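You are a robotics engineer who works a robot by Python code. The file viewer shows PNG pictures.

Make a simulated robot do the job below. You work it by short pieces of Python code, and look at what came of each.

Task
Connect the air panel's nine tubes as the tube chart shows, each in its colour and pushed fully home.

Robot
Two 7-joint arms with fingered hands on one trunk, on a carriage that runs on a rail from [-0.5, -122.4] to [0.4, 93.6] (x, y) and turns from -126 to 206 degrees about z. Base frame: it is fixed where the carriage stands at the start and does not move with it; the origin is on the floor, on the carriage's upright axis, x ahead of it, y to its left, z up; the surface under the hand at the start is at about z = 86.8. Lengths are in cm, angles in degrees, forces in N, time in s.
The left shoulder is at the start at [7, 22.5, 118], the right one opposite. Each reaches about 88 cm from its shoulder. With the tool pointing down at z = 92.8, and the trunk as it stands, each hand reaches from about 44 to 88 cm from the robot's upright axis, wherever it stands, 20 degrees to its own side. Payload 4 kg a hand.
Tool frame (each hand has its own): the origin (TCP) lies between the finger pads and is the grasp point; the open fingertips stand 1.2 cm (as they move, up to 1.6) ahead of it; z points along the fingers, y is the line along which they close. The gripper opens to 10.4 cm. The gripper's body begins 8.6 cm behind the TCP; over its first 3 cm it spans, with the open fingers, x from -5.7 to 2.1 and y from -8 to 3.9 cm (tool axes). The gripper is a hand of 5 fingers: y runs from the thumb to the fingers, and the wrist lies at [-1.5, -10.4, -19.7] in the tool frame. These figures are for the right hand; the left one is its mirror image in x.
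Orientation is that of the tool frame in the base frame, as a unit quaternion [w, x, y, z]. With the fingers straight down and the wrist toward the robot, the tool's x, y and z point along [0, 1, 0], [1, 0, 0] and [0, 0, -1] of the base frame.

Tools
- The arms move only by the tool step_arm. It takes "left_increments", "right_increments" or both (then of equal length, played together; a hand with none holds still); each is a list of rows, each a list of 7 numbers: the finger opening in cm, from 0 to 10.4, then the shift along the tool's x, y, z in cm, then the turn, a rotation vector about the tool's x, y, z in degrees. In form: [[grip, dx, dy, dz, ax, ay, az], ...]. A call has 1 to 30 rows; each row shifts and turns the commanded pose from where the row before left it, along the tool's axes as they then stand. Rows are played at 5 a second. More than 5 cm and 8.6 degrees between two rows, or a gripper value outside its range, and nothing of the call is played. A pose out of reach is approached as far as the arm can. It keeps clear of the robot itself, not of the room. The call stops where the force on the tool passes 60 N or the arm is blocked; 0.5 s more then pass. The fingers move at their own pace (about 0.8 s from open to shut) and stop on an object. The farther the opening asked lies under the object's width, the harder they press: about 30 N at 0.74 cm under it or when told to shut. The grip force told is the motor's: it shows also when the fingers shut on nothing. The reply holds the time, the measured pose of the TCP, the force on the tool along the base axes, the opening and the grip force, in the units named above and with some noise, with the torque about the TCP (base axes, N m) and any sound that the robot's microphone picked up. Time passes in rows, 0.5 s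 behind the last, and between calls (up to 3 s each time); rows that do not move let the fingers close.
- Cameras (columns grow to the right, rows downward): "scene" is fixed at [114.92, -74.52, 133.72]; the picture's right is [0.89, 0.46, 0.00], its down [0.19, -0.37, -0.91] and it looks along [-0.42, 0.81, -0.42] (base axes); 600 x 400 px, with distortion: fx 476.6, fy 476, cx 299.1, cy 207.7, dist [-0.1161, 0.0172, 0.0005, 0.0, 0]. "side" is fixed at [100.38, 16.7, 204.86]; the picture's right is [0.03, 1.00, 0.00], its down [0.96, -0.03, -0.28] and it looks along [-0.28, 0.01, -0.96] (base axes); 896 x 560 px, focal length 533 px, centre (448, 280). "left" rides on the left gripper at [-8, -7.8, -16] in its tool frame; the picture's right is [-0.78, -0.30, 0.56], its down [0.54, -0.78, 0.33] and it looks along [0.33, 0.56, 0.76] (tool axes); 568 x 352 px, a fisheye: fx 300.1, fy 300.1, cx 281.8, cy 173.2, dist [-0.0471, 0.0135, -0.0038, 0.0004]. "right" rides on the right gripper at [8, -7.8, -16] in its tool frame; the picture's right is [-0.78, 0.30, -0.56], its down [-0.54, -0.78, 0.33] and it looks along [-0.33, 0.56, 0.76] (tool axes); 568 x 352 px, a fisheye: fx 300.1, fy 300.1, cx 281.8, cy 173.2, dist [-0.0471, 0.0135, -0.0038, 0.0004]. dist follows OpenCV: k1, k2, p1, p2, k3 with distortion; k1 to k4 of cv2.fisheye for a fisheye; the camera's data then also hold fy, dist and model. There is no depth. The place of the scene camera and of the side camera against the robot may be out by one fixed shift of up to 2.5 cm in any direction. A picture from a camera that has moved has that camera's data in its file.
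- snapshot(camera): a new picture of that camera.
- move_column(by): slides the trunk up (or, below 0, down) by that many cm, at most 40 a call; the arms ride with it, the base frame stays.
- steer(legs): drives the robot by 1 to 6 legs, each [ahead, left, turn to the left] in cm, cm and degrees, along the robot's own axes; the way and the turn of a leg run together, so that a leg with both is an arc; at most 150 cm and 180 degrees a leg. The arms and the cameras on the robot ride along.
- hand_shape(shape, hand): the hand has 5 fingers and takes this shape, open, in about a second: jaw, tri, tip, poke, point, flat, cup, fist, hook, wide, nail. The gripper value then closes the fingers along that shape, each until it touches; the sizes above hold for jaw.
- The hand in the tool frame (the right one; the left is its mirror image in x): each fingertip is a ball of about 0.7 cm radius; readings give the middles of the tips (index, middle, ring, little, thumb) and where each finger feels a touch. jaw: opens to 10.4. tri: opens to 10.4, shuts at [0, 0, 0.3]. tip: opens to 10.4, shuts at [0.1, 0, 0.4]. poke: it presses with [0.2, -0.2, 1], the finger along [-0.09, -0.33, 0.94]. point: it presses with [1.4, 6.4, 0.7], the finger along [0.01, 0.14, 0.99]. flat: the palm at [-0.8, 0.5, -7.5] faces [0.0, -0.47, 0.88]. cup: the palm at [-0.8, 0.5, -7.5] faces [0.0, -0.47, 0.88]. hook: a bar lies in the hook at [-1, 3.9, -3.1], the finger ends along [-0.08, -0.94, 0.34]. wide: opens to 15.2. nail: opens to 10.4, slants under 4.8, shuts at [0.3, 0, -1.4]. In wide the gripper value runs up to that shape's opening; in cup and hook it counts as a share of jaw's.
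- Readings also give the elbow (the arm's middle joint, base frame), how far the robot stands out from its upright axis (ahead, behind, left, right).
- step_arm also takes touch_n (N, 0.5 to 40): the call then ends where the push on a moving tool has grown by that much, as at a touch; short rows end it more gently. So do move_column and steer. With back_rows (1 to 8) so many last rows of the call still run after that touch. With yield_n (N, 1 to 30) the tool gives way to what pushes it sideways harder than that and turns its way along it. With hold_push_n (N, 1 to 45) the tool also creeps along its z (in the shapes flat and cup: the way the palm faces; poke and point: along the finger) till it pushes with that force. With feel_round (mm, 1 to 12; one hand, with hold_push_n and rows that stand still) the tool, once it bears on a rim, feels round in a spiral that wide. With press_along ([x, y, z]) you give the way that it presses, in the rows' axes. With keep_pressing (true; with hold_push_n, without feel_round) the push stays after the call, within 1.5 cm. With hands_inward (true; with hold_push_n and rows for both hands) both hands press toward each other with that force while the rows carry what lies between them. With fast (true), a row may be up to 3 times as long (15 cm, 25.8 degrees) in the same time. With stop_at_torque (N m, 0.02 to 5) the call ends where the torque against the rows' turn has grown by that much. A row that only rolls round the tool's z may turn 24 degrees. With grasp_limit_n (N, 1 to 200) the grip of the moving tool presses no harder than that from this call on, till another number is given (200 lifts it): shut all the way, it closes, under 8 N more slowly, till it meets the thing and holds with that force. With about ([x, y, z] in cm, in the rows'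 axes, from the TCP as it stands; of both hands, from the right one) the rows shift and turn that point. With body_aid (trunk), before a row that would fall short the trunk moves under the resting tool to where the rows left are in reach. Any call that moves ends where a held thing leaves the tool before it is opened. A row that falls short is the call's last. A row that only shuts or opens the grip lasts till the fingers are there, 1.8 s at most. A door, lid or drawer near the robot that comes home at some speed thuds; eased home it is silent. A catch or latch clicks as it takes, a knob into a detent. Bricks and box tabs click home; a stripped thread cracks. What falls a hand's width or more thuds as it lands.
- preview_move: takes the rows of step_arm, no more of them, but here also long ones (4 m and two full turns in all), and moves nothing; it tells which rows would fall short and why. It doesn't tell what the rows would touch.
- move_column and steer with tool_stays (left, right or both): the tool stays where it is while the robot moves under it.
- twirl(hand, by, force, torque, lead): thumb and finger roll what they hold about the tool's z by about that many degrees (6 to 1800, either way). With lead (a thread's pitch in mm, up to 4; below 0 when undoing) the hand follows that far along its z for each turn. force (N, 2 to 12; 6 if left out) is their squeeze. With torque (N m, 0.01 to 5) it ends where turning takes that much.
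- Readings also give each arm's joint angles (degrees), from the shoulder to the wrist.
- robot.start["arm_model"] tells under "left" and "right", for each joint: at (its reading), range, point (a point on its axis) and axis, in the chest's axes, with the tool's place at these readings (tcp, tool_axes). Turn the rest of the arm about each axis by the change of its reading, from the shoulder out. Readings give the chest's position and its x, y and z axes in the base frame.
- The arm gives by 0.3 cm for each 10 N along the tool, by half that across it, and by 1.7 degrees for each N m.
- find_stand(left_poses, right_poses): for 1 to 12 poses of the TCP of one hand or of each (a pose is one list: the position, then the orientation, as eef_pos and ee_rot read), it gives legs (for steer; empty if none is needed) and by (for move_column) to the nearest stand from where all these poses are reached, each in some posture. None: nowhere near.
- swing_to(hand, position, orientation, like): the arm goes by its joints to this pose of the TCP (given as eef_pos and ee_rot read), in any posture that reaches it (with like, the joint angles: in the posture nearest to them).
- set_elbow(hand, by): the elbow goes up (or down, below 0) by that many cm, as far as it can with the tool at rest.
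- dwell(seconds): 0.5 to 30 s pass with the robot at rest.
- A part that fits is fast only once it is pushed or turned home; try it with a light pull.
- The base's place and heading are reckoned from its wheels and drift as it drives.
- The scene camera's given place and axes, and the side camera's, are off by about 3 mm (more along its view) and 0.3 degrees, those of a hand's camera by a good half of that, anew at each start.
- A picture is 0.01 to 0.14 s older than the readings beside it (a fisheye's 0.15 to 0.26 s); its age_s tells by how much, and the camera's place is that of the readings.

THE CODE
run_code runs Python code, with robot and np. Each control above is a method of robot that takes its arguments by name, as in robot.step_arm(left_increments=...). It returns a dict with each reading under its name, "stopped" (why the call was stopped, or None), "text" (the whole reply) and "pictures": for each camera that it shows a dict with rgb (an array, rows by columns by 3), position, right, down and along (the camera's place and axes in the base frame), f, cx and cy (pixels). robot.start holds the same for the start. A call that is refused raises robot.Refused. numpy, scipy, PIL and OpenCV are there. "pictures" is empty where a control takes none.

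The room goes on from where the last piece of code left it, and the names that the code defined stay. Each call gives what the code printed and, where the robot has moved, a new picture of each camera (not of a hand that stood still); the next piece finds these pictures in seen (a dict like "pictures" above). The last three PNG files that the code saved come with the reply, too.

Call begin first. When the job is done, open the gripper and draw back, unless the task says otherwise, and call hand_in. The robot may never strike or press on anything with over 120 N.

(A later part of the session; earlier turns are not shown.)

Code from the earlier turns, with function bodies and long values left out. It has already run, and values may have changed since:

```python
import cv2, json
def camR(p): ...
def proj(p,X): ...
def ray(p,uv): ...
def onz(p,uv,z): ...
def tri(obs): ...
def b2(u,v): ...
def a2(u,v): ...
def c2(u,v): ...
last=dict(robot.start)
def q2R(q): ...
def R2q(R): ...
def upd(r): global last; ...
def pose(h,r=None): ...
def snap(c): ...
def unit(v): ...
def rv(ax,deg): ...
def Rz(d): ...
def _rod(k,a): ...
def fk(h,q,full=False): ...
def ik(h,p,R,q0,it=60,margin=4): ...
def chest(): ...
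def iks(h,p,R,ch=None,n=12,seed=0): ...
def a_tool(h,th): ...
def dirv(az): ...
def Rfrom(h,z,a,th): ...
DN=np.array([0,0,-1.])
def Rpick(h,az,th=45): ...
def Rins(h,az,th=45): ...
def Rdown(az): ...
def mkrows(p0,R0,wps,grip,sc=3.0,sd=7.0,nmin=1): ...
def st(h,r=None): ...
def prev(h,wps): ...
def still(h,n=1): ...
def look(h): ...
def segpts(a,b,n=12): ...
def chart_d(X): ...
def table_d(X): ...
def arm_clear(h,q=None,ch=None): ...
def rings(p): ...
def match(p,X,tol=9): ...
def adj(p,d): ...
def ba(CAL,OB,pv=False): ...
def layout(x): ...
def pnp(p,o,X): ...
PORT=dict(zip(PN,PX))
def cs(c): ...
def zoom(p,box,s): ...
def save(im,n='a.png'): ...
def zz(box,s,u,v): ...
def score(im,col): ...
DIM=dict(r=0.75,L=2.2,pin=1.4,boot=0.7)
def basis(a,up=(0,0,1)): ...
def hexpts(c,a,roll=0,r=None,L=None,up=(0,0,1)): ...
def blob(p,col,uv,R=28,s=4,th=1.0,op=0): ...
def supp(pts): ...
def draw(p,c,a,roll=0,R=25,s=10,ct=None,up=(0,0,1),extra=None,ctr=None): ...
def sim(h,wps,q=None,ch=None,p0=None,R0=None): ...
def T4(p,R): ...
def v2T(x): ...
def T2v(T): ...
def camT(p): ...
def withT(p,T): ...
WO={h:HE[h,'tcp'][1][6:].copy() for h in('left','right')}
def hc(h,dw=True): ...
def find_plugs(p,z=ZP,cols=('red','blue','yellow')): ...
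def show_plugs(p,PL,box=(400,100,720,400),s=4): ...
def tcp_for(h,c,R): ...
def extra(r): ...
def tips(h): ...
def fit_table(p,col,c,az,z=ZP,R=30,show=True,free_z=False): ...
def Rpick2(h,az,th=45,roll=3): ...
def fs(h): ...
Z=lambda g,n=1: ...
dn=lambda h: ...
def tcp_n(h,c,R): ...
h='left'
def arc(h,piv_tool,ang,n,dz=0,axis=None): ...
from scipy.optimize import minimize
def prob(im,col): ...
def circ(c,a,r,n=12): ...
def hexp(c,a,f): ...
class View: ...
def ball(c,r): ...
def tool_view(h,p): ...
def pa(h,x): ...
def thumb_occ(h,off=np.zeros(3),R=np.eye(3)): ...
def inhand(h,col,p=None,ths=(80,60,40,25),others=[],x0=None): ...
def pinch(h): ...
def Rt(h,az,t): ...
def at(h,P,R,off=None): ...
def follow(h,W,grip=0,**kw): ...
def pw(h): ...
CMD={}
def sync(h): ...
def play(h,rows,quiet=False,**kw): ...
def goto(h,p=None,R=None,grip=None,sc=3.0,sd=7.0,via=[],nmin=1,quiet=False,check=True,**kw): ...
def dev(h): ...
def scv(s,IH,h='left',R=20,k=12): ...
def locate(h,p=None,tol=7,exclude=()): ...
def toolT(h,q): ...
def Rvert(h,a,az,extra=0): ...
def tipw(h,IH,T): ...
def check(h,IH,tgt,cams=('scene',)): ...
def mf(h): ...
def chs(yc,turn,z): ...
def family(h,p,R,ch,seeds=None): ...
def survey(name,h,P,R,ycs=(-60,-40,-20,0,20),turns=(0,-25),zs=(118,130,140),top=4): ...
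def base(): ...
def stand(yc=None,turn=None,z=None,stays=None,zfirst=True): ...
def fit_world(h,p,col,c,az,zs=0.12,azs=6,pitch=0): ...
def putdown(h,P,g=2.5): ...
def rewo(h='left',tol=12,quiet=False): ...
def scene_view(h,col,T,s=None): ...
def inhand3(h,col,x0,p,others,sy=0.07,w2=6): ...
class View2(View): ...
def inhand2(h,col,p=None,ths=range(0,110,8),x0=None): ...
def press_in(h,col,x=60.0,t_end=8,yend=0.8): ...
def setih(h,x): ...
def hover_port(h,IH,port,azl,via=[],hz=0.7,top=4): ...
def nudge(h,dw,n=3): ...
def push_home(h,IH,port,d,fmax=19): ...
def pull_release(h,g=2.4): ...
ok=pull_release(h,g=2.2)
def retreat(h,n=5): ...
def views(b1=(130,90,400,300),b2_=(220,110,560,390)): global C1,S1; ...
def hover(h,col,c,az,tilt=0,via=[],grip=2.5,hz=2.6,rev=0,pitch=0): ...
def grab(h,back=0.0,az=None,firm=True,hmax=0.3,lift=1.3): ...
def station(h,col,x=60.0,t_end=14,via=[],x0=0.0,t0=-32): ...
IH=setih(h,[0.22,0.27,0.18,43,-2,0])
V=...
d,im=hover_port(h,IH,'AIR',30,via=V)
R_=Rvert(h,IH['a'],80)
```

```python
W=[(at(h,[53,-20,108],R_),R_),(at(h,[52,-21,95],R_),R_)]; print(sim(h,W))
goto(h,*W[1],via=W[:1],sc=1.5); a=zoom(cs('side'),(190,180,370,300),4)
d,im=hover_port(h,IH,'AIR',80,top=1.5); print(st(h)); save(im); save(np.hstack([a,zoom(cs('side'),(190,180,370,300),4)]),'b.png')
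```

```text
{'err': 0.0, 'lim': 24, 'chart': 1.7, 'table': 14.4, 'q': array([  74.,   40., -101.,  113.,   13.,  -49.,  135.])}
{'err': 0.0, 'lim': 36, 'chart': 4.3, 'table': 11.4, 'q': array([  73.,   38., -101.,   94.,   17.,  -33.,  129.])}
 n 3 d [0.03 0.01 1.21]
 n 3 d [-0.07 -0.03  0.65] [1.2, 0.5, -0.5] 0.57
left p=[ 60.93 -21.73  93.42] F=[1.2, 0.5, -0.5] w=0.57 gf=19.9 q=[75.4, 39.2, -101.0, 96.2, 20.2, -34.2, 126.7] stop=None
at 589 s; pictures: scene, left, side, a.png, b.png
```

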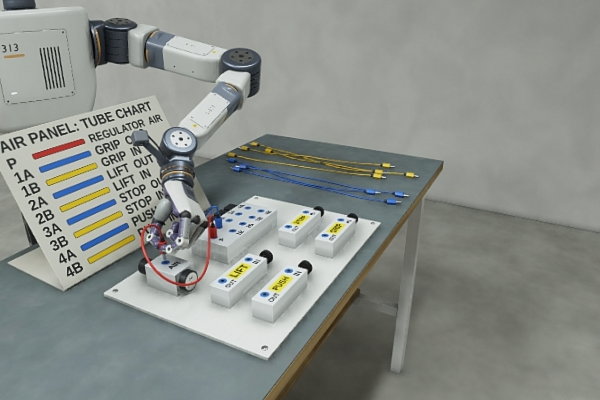

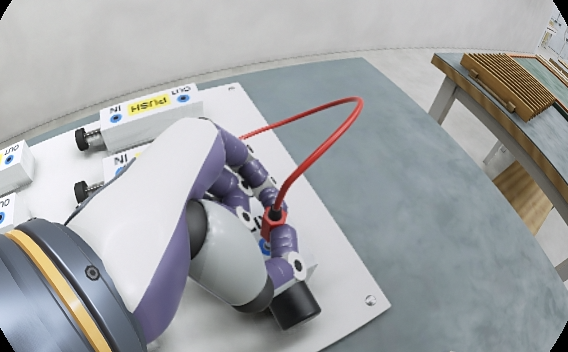

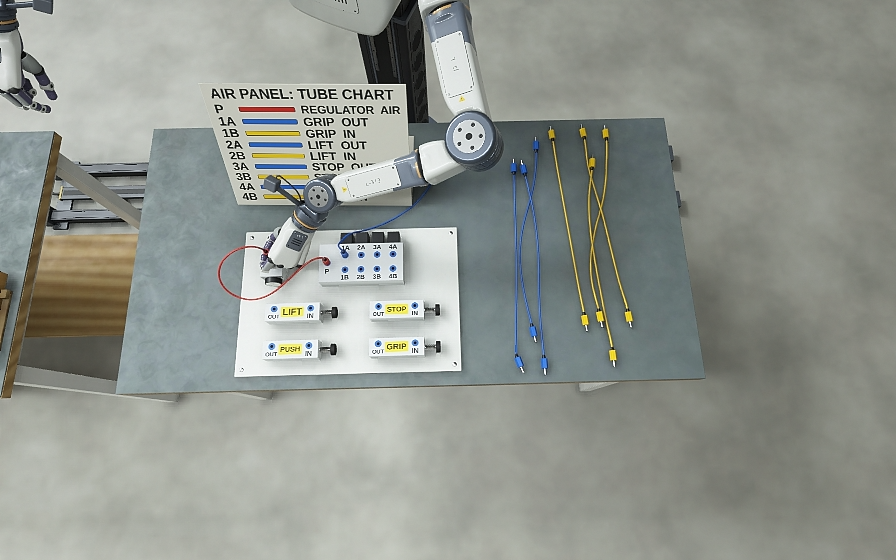

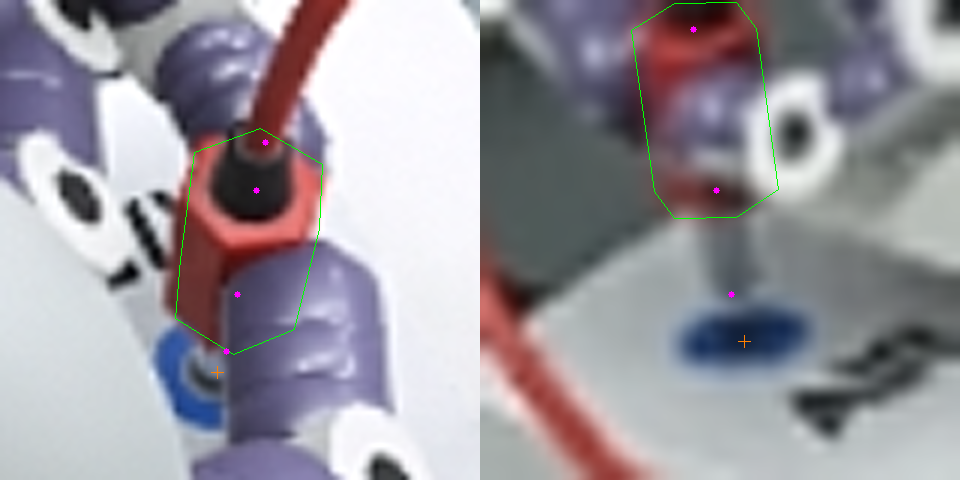

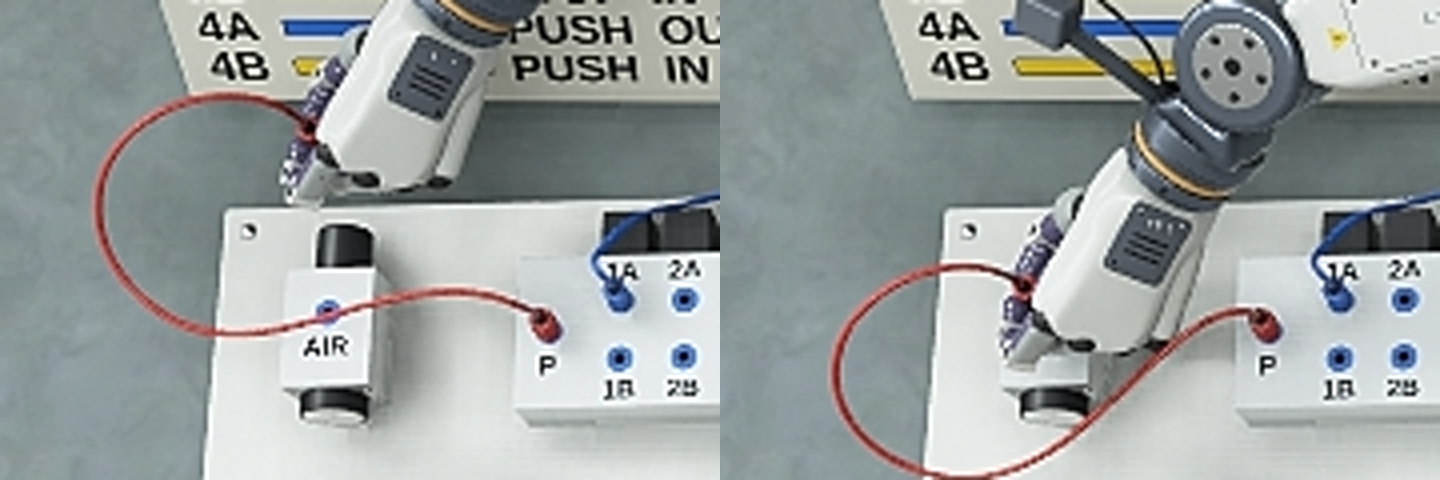

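```python
import inspect
play(h,Z(0,2),grasp_limit_n=25,quiet=True)
print(last[h+'_grip_width'],last.get(h+'_touch'))
res=push_home(h,IH,'AIR',d); print(res)
d2,n,im=check(h,IH,PORT['AIR']); save(im)
```

```text
0.58 [[-0.26, 0.45, -1.39], None, None, None, [-0.18, -0.84, -1.47]]
 0 dep 0.00 F [-0.12 -0.21 -0.28] tq 0.03
 1 dep 0.14 F [ 0.01 -0.63  0.9 ] tq 0.04
 2 dep 0.24 F [ 0.24 -1.39  1.72] tq 0.07
 3 dep 0.41 F [ 0.39 -1.46  2.63] tq 0.04
 4 dep 0.54 F [-0.41 -0.34  3.46] tq 0.01
 5 dep 0.62 F [-0.17 -0.79  4.22] tq 0.01
 6 dep 0.92 F [-0.15 -0.24  3.  ] tq 0.05
 7 dep 0.97 F [-1.01  0.48  5.05] tq 0.07
 8 dep 1.02 F [ 0.06 -0.21  7.87] tq 0.11
 9 dep 1.14 F [0.44 0.09 8.92] tq 0.09
 10 dep 1.31 F [-0.24  0.1  10.66] tq 0.11
 11 dep 1.53 F [-0.73 -4.66  9.33] tq 0.26
 12 dep 1.56 F [-2.7  -3.81  9.24] tq 0.34
 13 dep 1.57 F [-1.6  -0.4   9.87] tq 0.36
 14 dep 1.73 F [ 0.36 -1.75 12.53] tq 0.49
 15 dep 1.76 F [-0.54  0.17 15.73] tq 0.65
 torque
torque
at 607 s; pictures: scene, left, side, a.png
```

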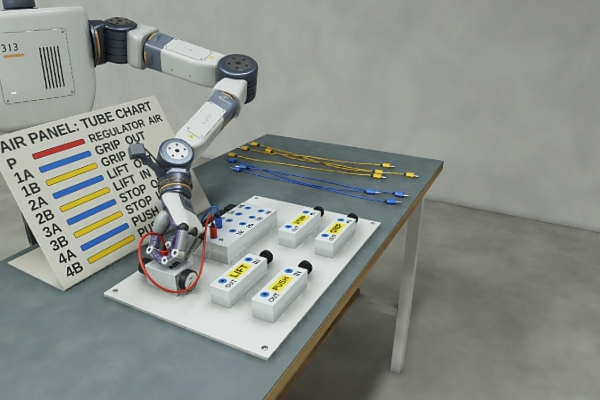

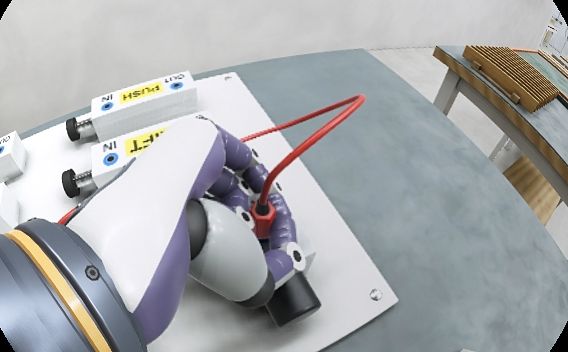

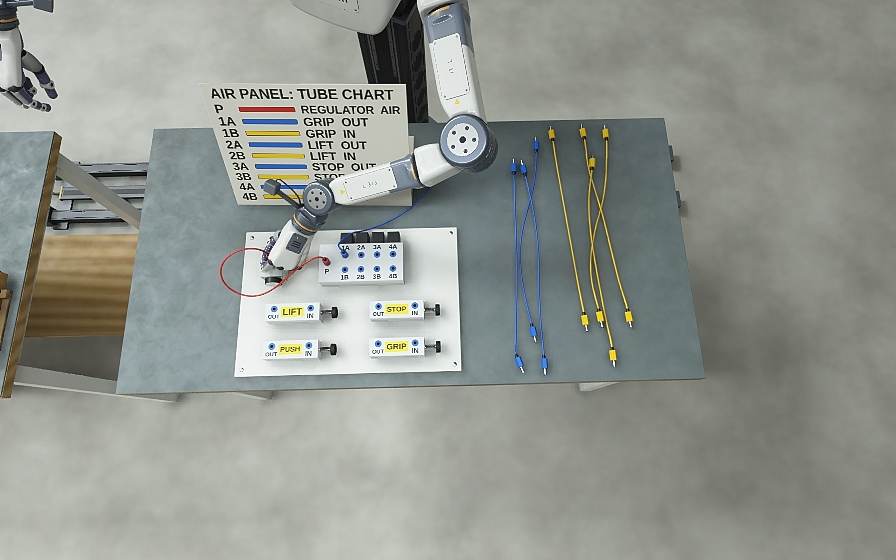

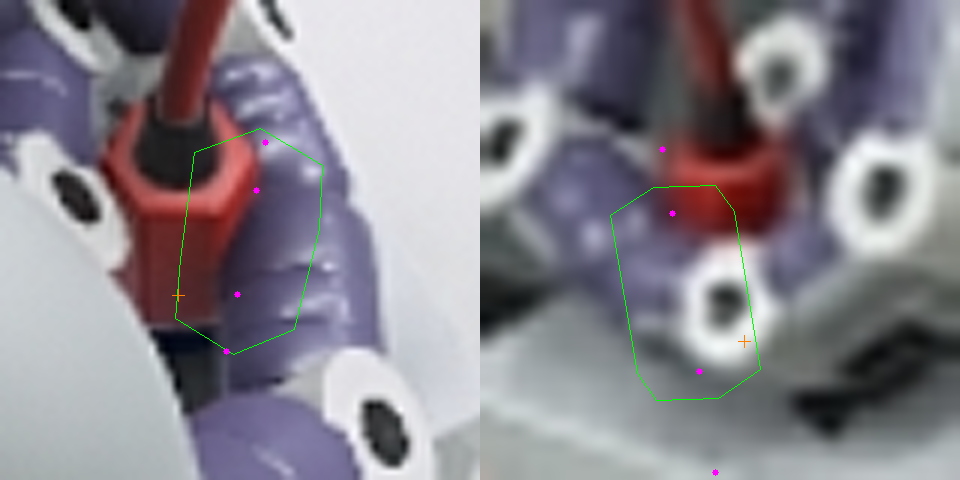

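```python
F=mf(h); print(last['text'])
print(pw(h))
C1=cs('scene'); S1=cs('side')
a=zoom(C1,(130,200,230,300),8); b=zoom(look(h),(200,150,330,280),6)
save(a,'a.png'); save(b,'b.png')
```

```text
time: 607.4
left_eef_pos: [60.87, -22.37, 91.02]
left_ee_rot: [0.249, 0.721, 0.592, -0.259]
left_ft_force: [-0.9, 0.9, 16.6]
left_mean force: [-0.66, 0.63, 16.44]
left_wrist_torque: [0.57, -0.22, 0.03]
left_grip_width: 0.0
left_gripper_force: 24.8
left_shape: nail
left_fingertips: [[-0.46, 0.22, -1.41], [0.8, -0.24, -5.89], [2.5, -0.42, -6.64], [3.7, -0.56, -7.04], [-0.4, -0.62, -1.63]]
left_touch: [-, [0.36, 0.26, -3.42], [3.32, 1.37, -3.29], -, -]
left_joint angles: [72.4, 37.1, -100.7, 93.2, 15.8, -33.9, 128.5]
left_elbow: [48.04, 23.53, 115.49]
right_eef_pos: [37.51, -55.95, 117.88]
right_ee_rot: [0.0, 0.793, 0.61, 0.002]
right_ft_force: [-1.4, -0.3, 0.7]
right_mean force: [0.04, 0.31, -0.12]
right_wrist_torque: [0.01, 0.02, 0.01]
right_grip_width: 1.0
right_gripper_force: 0.2
right_shape: tip
right_fingertips: [[-0.05, 1.35, 0.45], [-0.87, -0.47, -4.68], [-2.43, -0.62, -5.56], [-3.71, -0.72, -6.17], [0.03, -1.4, 0.3]]
right_joint angles: [94.6, 67.3, -73.2, 99.7, -98.7, 76.0, -157.2]
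right_elbow: [-2.67, -57.3, 126.14]
trunk travel left (down, up): [-73.9, 20.1]
robot x, y, heading: [0.11, 0.05, -25.1]
stands out: [71.9, 59.8, 110.2, 136.4]
chest position: [-0.2, -0.0, 124.39]
chest axes: [[0.9064, -0.4223, 0.0022], [0.4223, 0.9064, 0.0003], [-0.0021, 0.0007, 1.0]]
[ 60.64 -21.47  91.99]
at 608 s; pictures: scene, side, a.png, b.png
```

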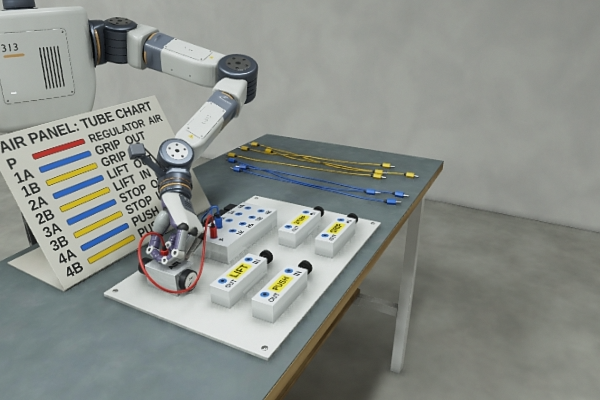

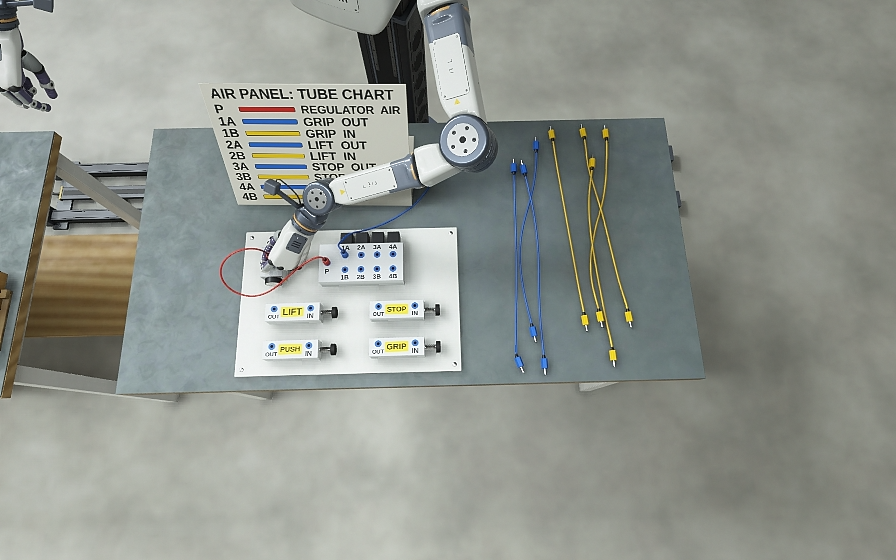

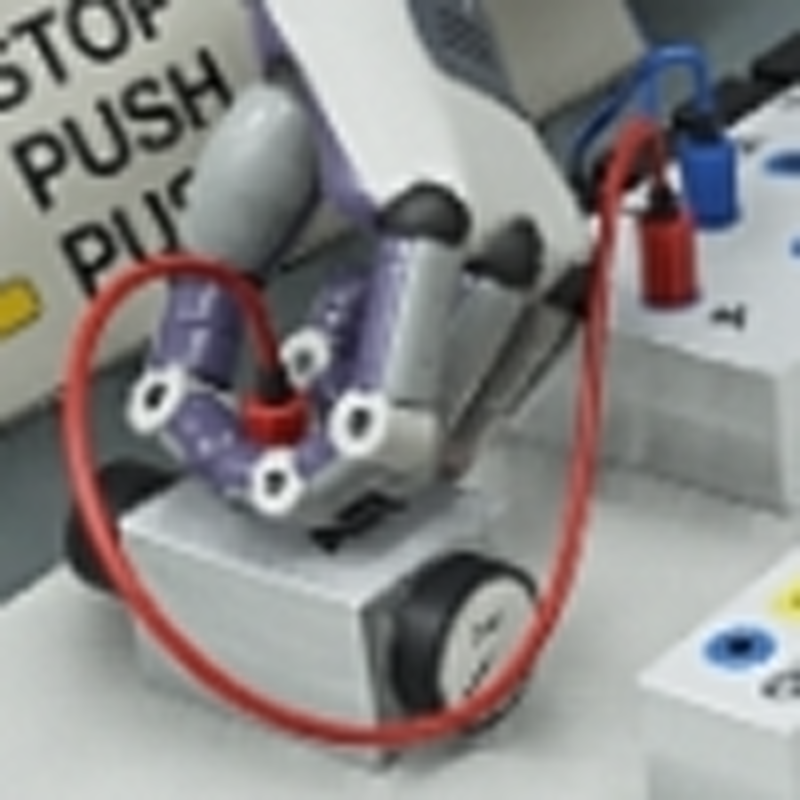

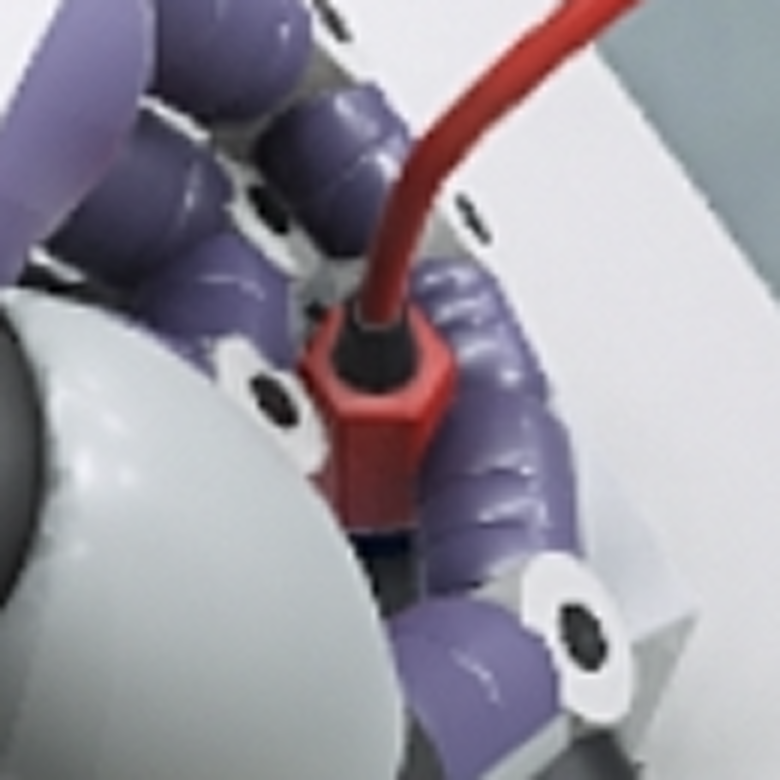

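```python
print(dev(h))
F,_=nudge(h,[0,0,0.6]); print(F,last.get(h+'_touch'))
play(h,Z(2.6,3),quiet=True); print(mf(h),last.get(h+'_touch'),last[h+'_grip_width'],pw(h))
goto(h,CMD[h][0]+[0.2,0.6,0.3],sc=0.3,touch_n=3); print(mf(h),last.get(h+'_touch'),pw(h))
q=rewo(h)
C1=cs('scene')
tg=PORT['AIR']
a=draw(C1,tg+[0,0,1.075+0.4],DN,R=30,s=10,extra=[tg]); b=draw(q,tg+[0,0,1.075+0.4],DN,R=50,s=6,extra=[tg])
save(np.hstack([a,b]))
```

```text
(array([0.04, 0.02, 0.8 ]), array([ 0.77, -1.16, -0.03]))
[-0.53 -0.15  7.28] [None, [0.4, 0.28, -3.35], [3.29, 1.31, -3.41], None, None]
[2.87 1.48 2.6 ] [None, [0.48, -0.16, -2.73], [3.53, 2.33, -2.92], None, None] 2.59 [ 61.16 -21.32  92.  ]
  >> ["stopped in row 3 (left hand): the force on the tool changed by as much as was asked; the commanded pose now lies on the row's line, as far along as the tool got"]
[-0.3   1.17  1.72] [None, None, [3.45, 2.47, -2.92], None, None] [ 61.14 -21.28  92.  ]
rewo n 3 e 0.05 d [0.01 0.05 0.06] dev [-0.04 -0.03  0.01] WO [-0.07  0.21 -0.38]
at 614 s; pictures: scene, left, side, a.png
```

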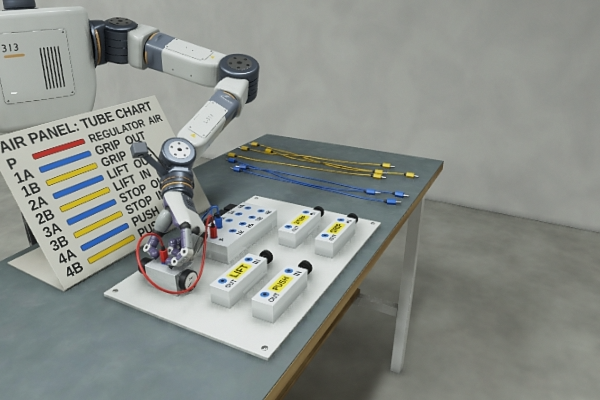

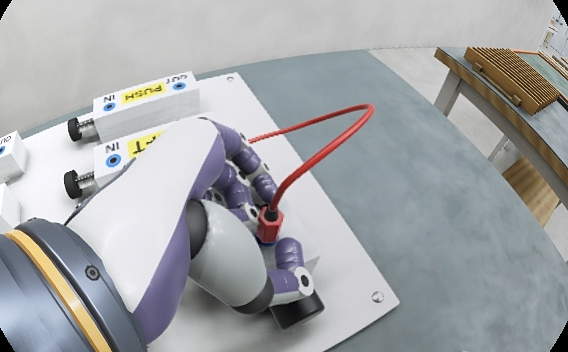

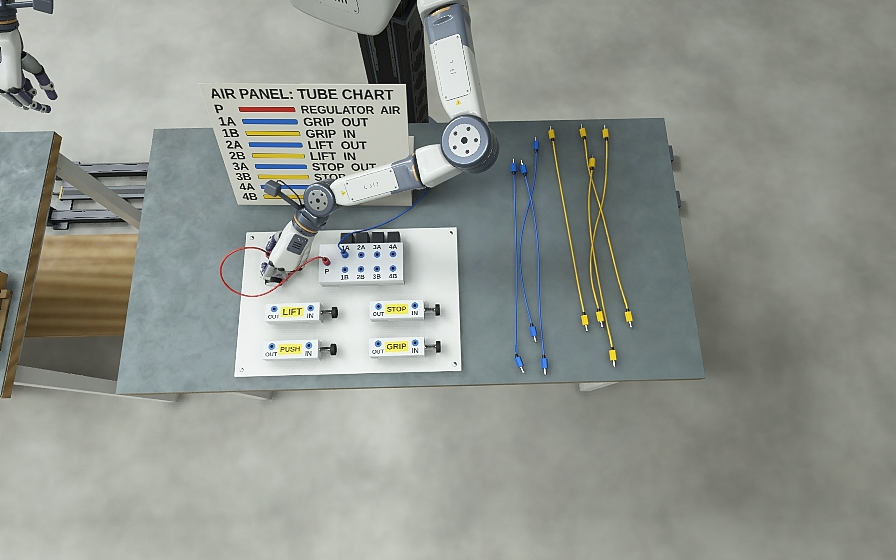

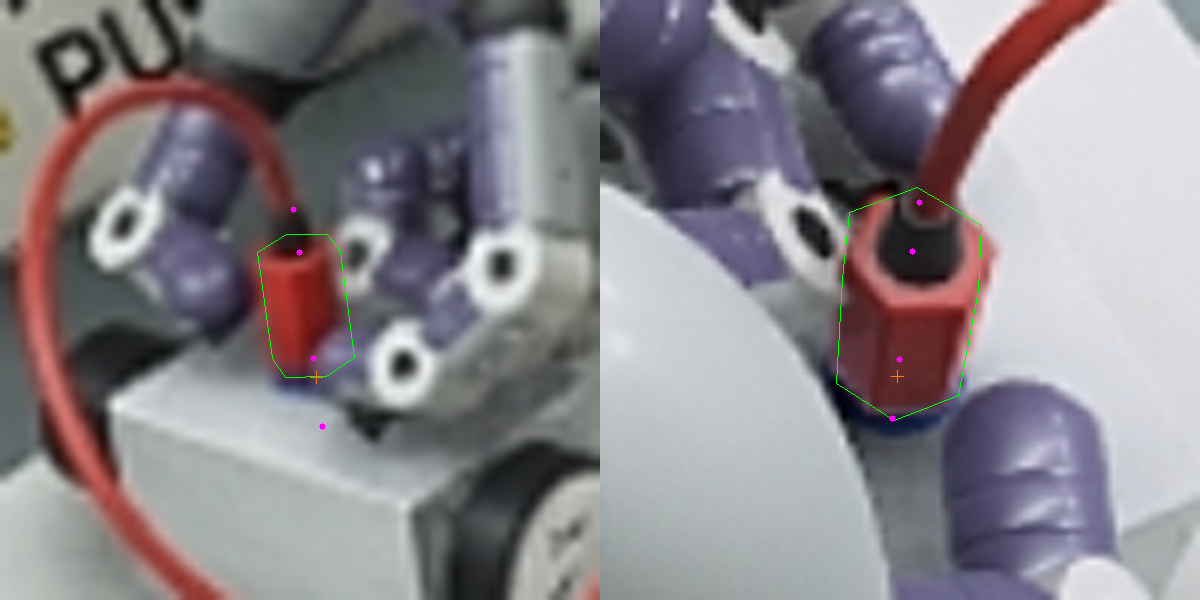

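```python
def fit_port(h,col,port,gap=0.3,az0=80,p=None):
    p=p or hc(h); q,n,e=locate(h,p); 
    if n<3: q=p
    T=toolT(h,q); tg=PORT[port]; c=tg+[0,0,DIM['L']/2+gap]
    v=View(q,col,c,R=34,occ=[thumb_occ(h,T[:3,3],T[:3,:3])])
    pr=lambda x:(np.array(x[:3]),DN,dirv(x[3]+90))
    f=lambda x:v.cost(*pr(x))+1.5*((np.linalg.norm(x[:2]-tg[:2])/0.08)**2)
    g=sorted([(f(np.r_[tg[:2],c[2]+dz,az0+a]),dz,a) for dz in(-.3,0,.3,.6) for a in range(-30,30,10)]); x=np.r_[tg[:2],c[2]+g[0][1],az0+g[0][2]]
    for it in range(2): x=minimize(f,x,method='Nelder-Mead',options=dict(initial_simplex=np.vstack([x,x+np.diag([.08,.08,.15,8])]),xatol=.02,fatol=.05,maxfev=250)).x
    print(' plug',x[:2]-tg[:2],'gap',round(x[2]-tg[2]-DIM['L']/2,2),'flats az',round(x[3],1),'n',n)
    return x,cv2.resize(v.show(*pr(x)),(400,400))
tg=PORT['AIR']
goto(h,CMD[h][0]+[0,0.2,0.6],sc=0.3); print(mf(h),last.get(h+'_touch'))
R=Rt(h,80,-24); r=goto(h,at(h,tg+[0,0,1.9],R),R,sc=0.3,sd=3,touch_n=4); print(mf(h),last.get(h+'_touch'),pw(h),last[h+'_fingertips'])
rewo(h)
x,im=fit_port(h,'red','AIR')
save(np.hstack([im,cv2.resize(draw(cs('scene'),x[:3],DN,R=30,s=10,extra=[tg]),(400,400))]))
```

```text
[ 0.12 -0.07  0.02] None
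[-0.3   0.23  0.01] None [ 61.16 -20.59  92.63] [[-0.16, 2.01, -1.34], [0.98, -0.3, -4.71], [2.42, -0.67, -5.48], [3.58, -0.89, -6.13], [-0.25, -2.1, -1.49]]
rewo n 3 e 0.07 d [-0.11 -0.02 -0.07] dev [ 0.04 -0.04  0.09] WO [-0.18  0.19 -0.44]
 plug [ 0.19 -0.03] gap 0.0 flats az 69.2 n 3
at 620 s; pictures: scene, left, side, a.png
```

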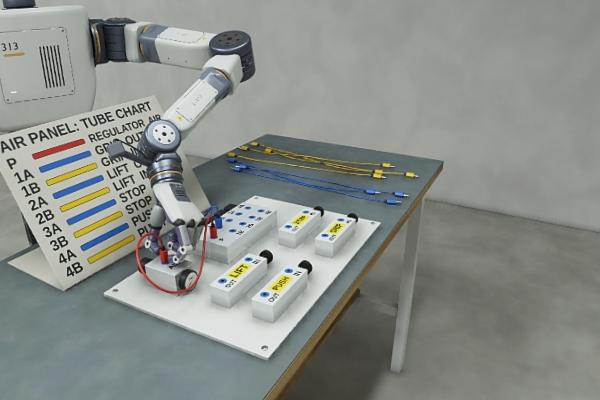

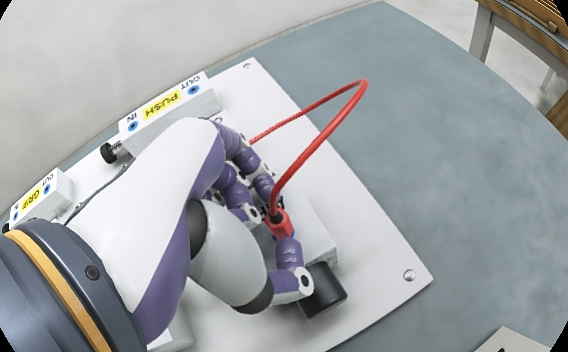

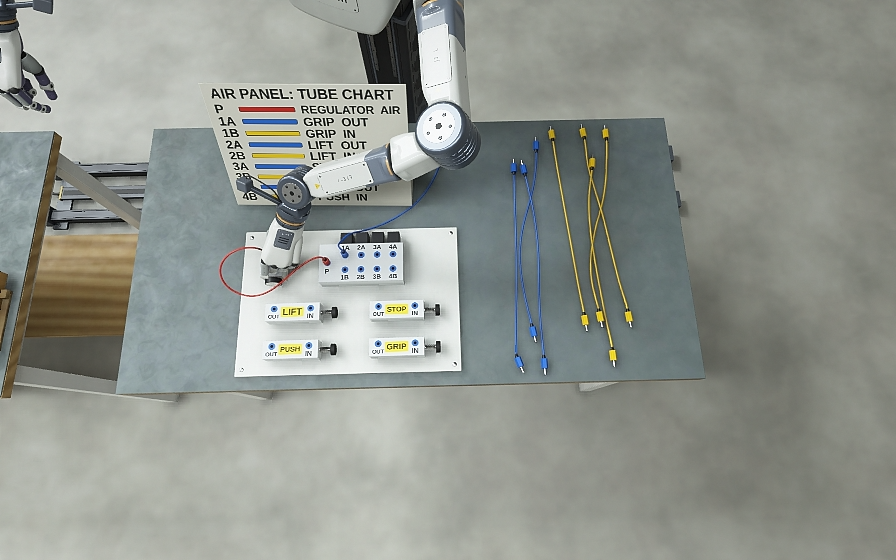

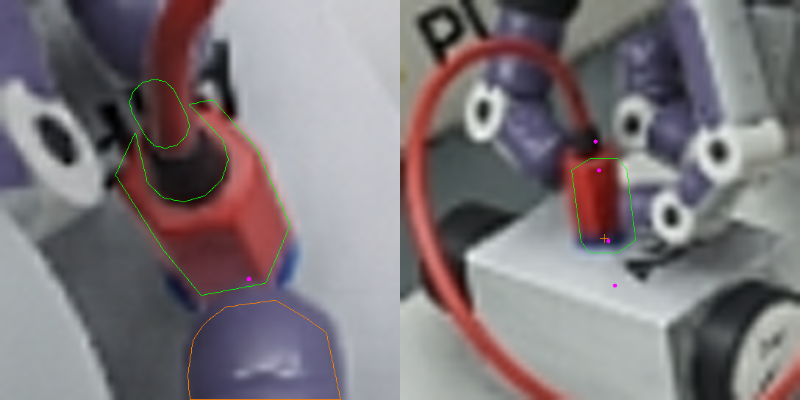

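```python
WO[h]=np.array([-0.12,0.2,-0.41])
R=Rt(h,75,-24); r=goto(h,at(h,tg+[0,0,1.8],R,np.array([-0.25,-0.15,-1.42])),R,sc=0.3,sd=3)
ims=[zoom(look(h),(235,170,325,280),4)]
play(h,Z(0,6),grasp_limit_n=5,quiet=True); print(mf(h),last[h+'_grip_width'],last.get(h+'_touch'),last[h+'_fingertips'])
ims.append(zoom(look(h),(235,170,325,280),4))
C1=cs('scene'); ims.append(cv2.resize(draw(C1,tg+[0,0,1.375],DN,R=20,s=11,extra=[tg]),(440,440)))
save(np.hstack(ims))
```

```text
[ 1.44  0.51 -0.13] 0.93 [[-0.07, 0.26, -1.01], None, None, None, [-0.26, -0.92, -1.56]] [[-0.37, 0.73, -1.28], [0.92, -0.27, -5.62], [2.52, -0.6, -6.29], [3.63, -0.7, -6.93], [-0.25, -1.59, -1.58]]
at 625 s; pictures: scene, left, side, a.png
```

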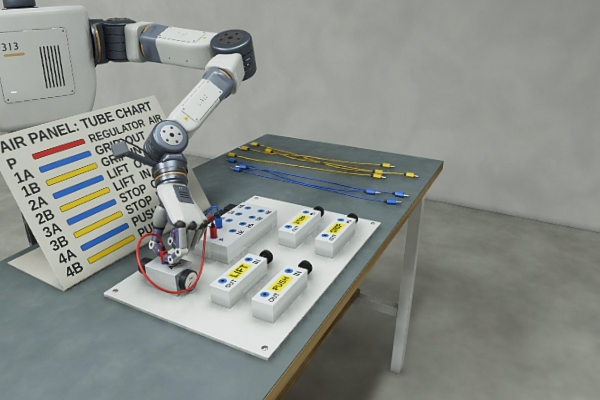

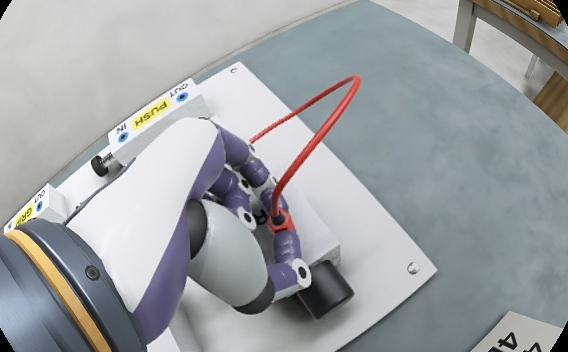

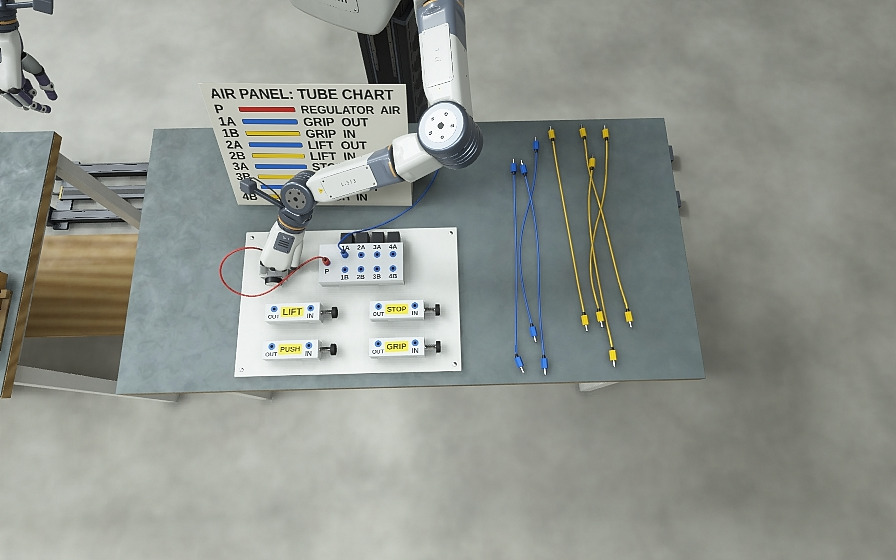

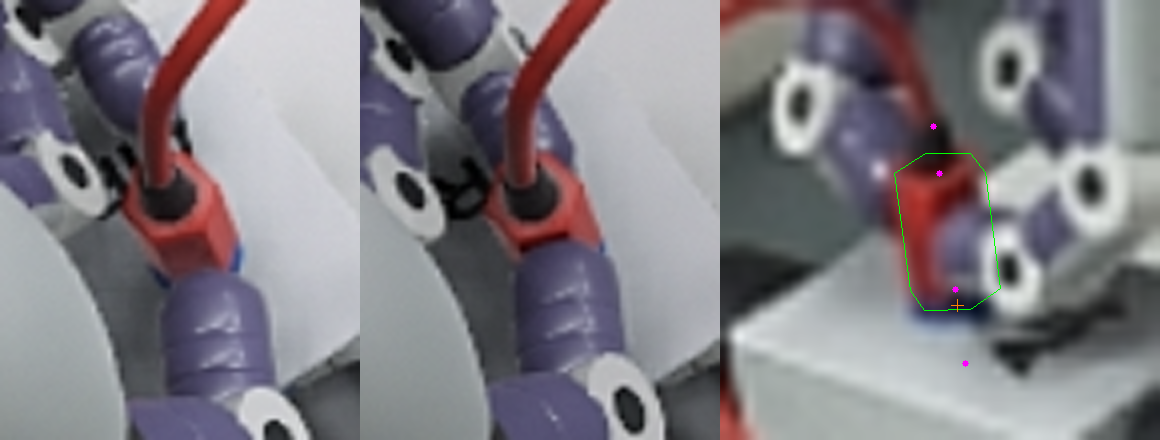

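```python
def firm(h,fs_=(9,14,20)):
    for f_ in fs_:
        play(h,Z(0,5),grasp_limit_n=f_,quiet=True); F=mf(h)
        print(' ',f_,F,last[h+'_grip_width'],last.get(h+'_touch'),last[h+'_fingertips'][0],last[h+'_fingertips'][4])
        if last[h+'_grip_width']<0.3: return False
        if np.linalg.norm(F[:2])>1: nudge(h,np.r_[np.clip(0.05*F[:2],-.15,.15),0],n=1)
    return True
ok=firm(h); print(ok)
ims=[zoom(look(h),(235,170,325,280),4)]
C1=cs('scene'); ims.append(cv2.resize(draw(C1,tg+[0,0,1.375],DN,R=20,s=11,extra=[tg]),(440,440)))
save(np.hstack(ims))
```

```text
9 [-0.82  1.49  0.88] 0.66 [[-0.2, 0.38, -0.89], None, None, None, [-0.15, -0.93, -1.19]] [-0.43, 0.93, -1.3] [-0.33, -1.45, -1.48]
Traceback (most recent call last):
  File "code84", line 8, in <module>
    ok=firm(h); print(ok)
  File "code84", line 6, in firm
    if np.linalg.norm(F[:2])>1: nudge(h,np.r_[np.clip(0.05*F[:2],-.15,.15),0],n=1)
                                ~~~~~^^^^^^^^^^^^^^^^^^^^^^^^^^^^^^^^^^^^^^^^^^^^^
  File "code64", line 6, in nudge
    return np.array(r[h+'_mean force']),('snap' in r['text'] or 'click' in r['text'])
                    ~^^^^^^^^^^^^^^^^^
KeyError: 'left_mean force'
at 627 s; pictures: scene, side
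```

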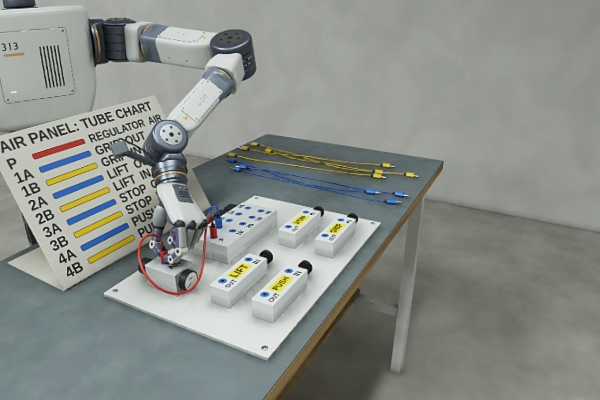

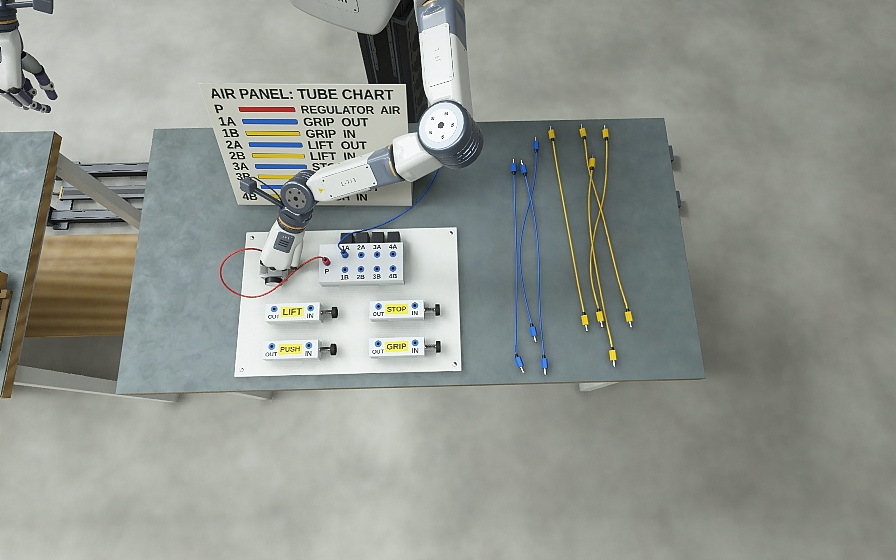

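```python
def firm(h,fs_=(9,14,20)):
    for f_ in fs_:
        play(h,Z(0,5),grasp_limit_n=f_,quiet=True); F=mf(h)
        print(' ',f_,F,last[h+'_grip_width'],last.get(h+'_touch'),last[h+'_fingertips'][0],last[h+'_fingertips'][4])
        if last[h+'_grip_width']<0.3: return False
        if np.linalg.norm(F[:2])>1: nudge(h,np.r_[np.clip(0.04*F[:2],-.15,.15),0])
    return True
ok=firm(h,(14,20)); print(ok)
ims=[zoom(look(h),(235,170,325,280),4)]
C1=cs('scene'); ims.append(cv2.resize(draw(C1,tg+[0,0,1.375],DN,R=20,s=11,extra=[tg]),(440,440)))
save(np.hstack(ims))
```

```text
14 [0.31 2.24 1.39] 0.58 [[-0.41, 0.45, -1.0], None, None, None, [-0.24, -0.9, -1.1]] [-0.6, 0.86, -1.29] [-0.33, -1.45, -1.48]
  20 [ 2.24 -0.87  0.9 ] 0.54 [[-0.06, 0.39, -0.79], None, None, None, [-0.24, -0.91, -1.1]] [-0.31, 0.91, -1.23] [-0.49, -1.35, -1.52]
True
at 633 s; pictures: scene, side, a.png
```

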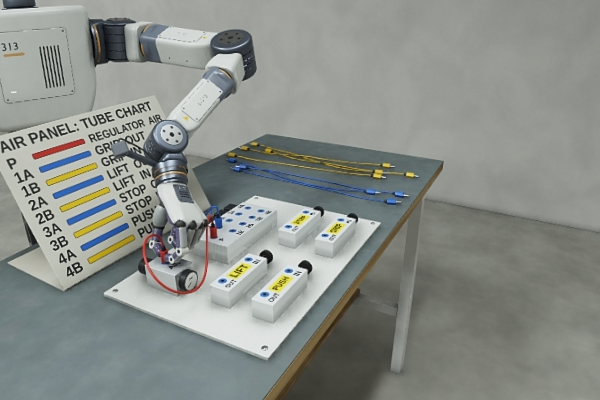

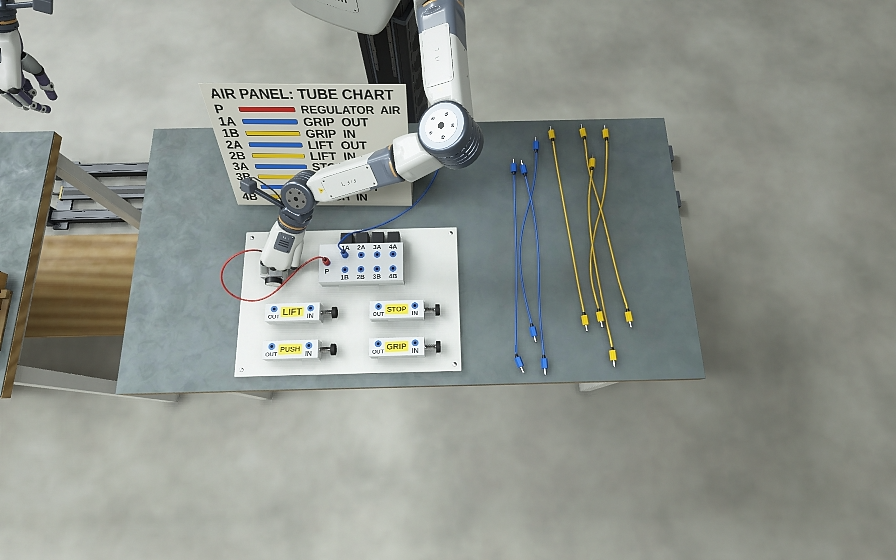

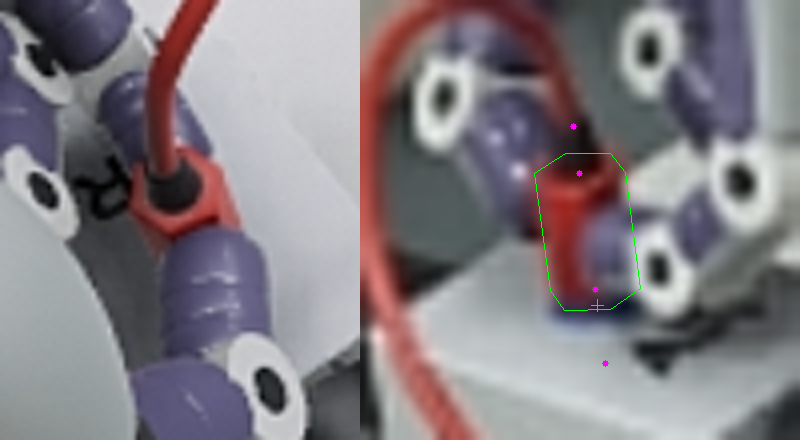

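```python
def push2(h,fmax=19,dmax=1.3,k=0.02):
    z0=pose(h)[0][2]; F=mf(h); snapd=False; w0=last[h+'_grip_width']; c0=CMD[h][0][:2].copy()
    for i in range(24):
        lat=np.clip(k*F[:2],-.06,.06) if np.linalg.norm(CMD[h][0][:2]-c0)<0.25 else np.zeros(2)
        F,s_=nudge(h,np.r_[lat,-0.2]); dep=z0-pose(h)[0][2]; snapd|=s_; w=last[h+'_grip_width']
        tq=np.linalg.norm(last[h+'_wrist_torque']); print(f' {i} dep {dep:.2f} F {F} tq {tq:.2f} w {w}'+(' SNAP' if s_ else ''))
        if w<w0-0.2: return 'snap' if snapd else 'slip'
        if tq>0.55: return 'snap' if snapd else 'torque'
        if snapd and F[2]>13: break
        if F[2]>fmax or dep>dmax: break
    return 'snap' if snapd else 'nosnap'
play(h,Z(0,3),grasp_limit_n=25,quiet=True)
res=push2(h); print(res)
ims=[zoom(look(h),(235,170,325,280),4)]
C1=cs('scene'); ims.append(cv2.resize(draw(C1,tg+[0,0,1.075],DN,R=20,s=11,extra=[tg]),(440,440)))
save(np.hstack(ims))
```

```text
0 dep 0.00 F [0.49 0.39 5.1 ] tq 0.02 w 0.54
 1 dep 0.01 F [-0.2   0.2   6.83] tq 0.01 w 0.55
 2 dep 0.12 F [-0.5   0.3   8.75] tq 0.04 w 0.58
  >> ['heard: snap']
 3 dep 0.40 F [-2.17  1.69  9.93] tq 0.02 w 0.61 SNAP
 4 dep 0.45 F [-1.    1.29 10.43] tq 0.04 w 0.59
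 5 dep 0.46 F [-0.47  0.19 13.6 ] tq 0.03 w 0.64
snap
at 640 s; pictures: scene, left, side, a.png
```

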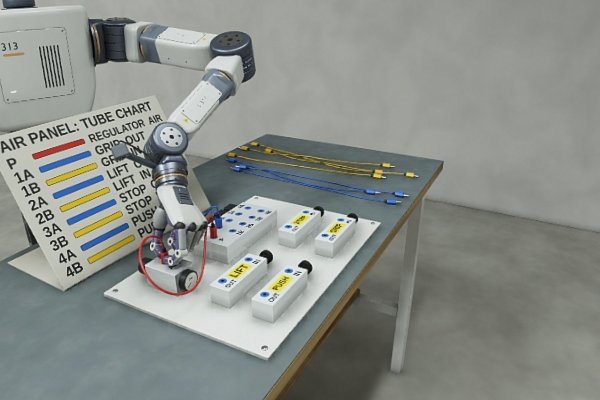

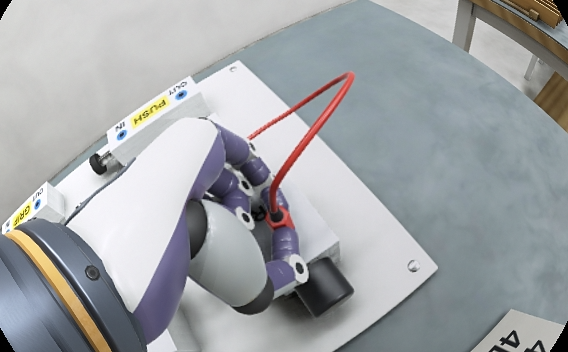

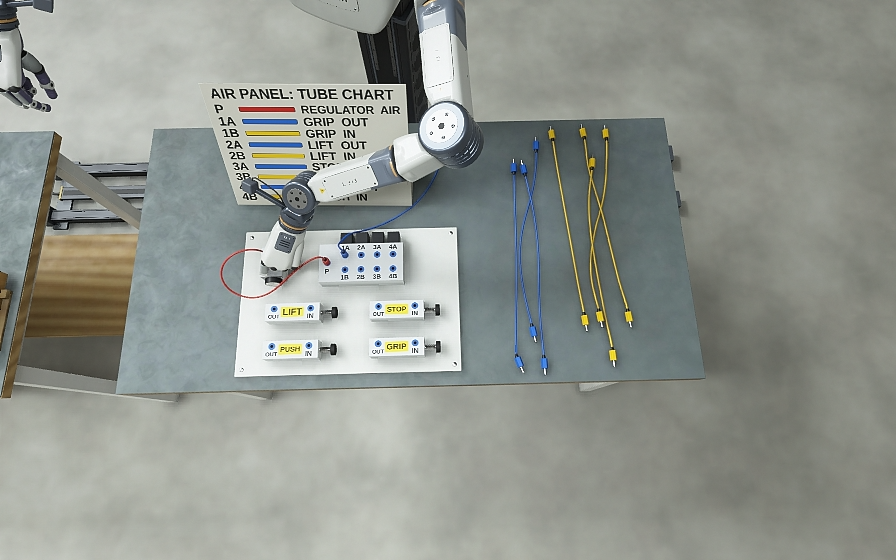

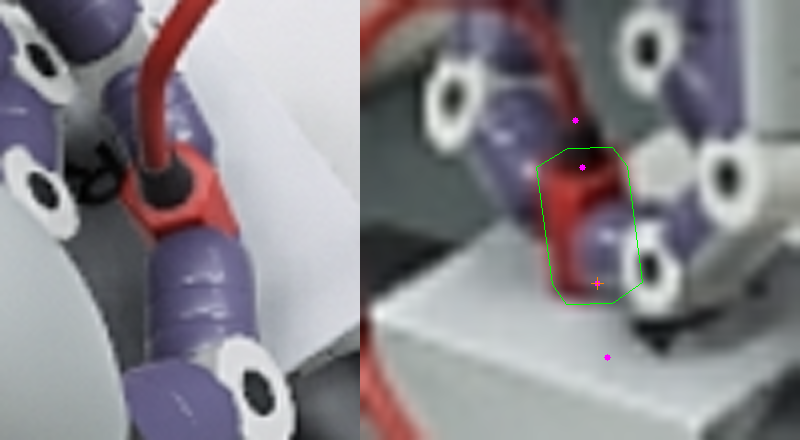

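```python
ok=pull_release(h,g=2.4); print(ok)
if ok:
    retreat(h,5)
    r=goto(h,CMD[h][0]+[0,3,7],sc=1.0,touch_n=3); print(r['stopped'])
    R=Rt(h,85,-15); r=goto(h,at(h,[63,12,104],R),R,sc=2.5); 
    views()
```

```text
pull [ 1.08  0.61 -4.6 ] [ 61.26 -21.08  91.58]
True
 retreat [1.1, -0.6, 0.2] None
None
at 658 s; pictures: scene, left, side, a.png, b.png
```

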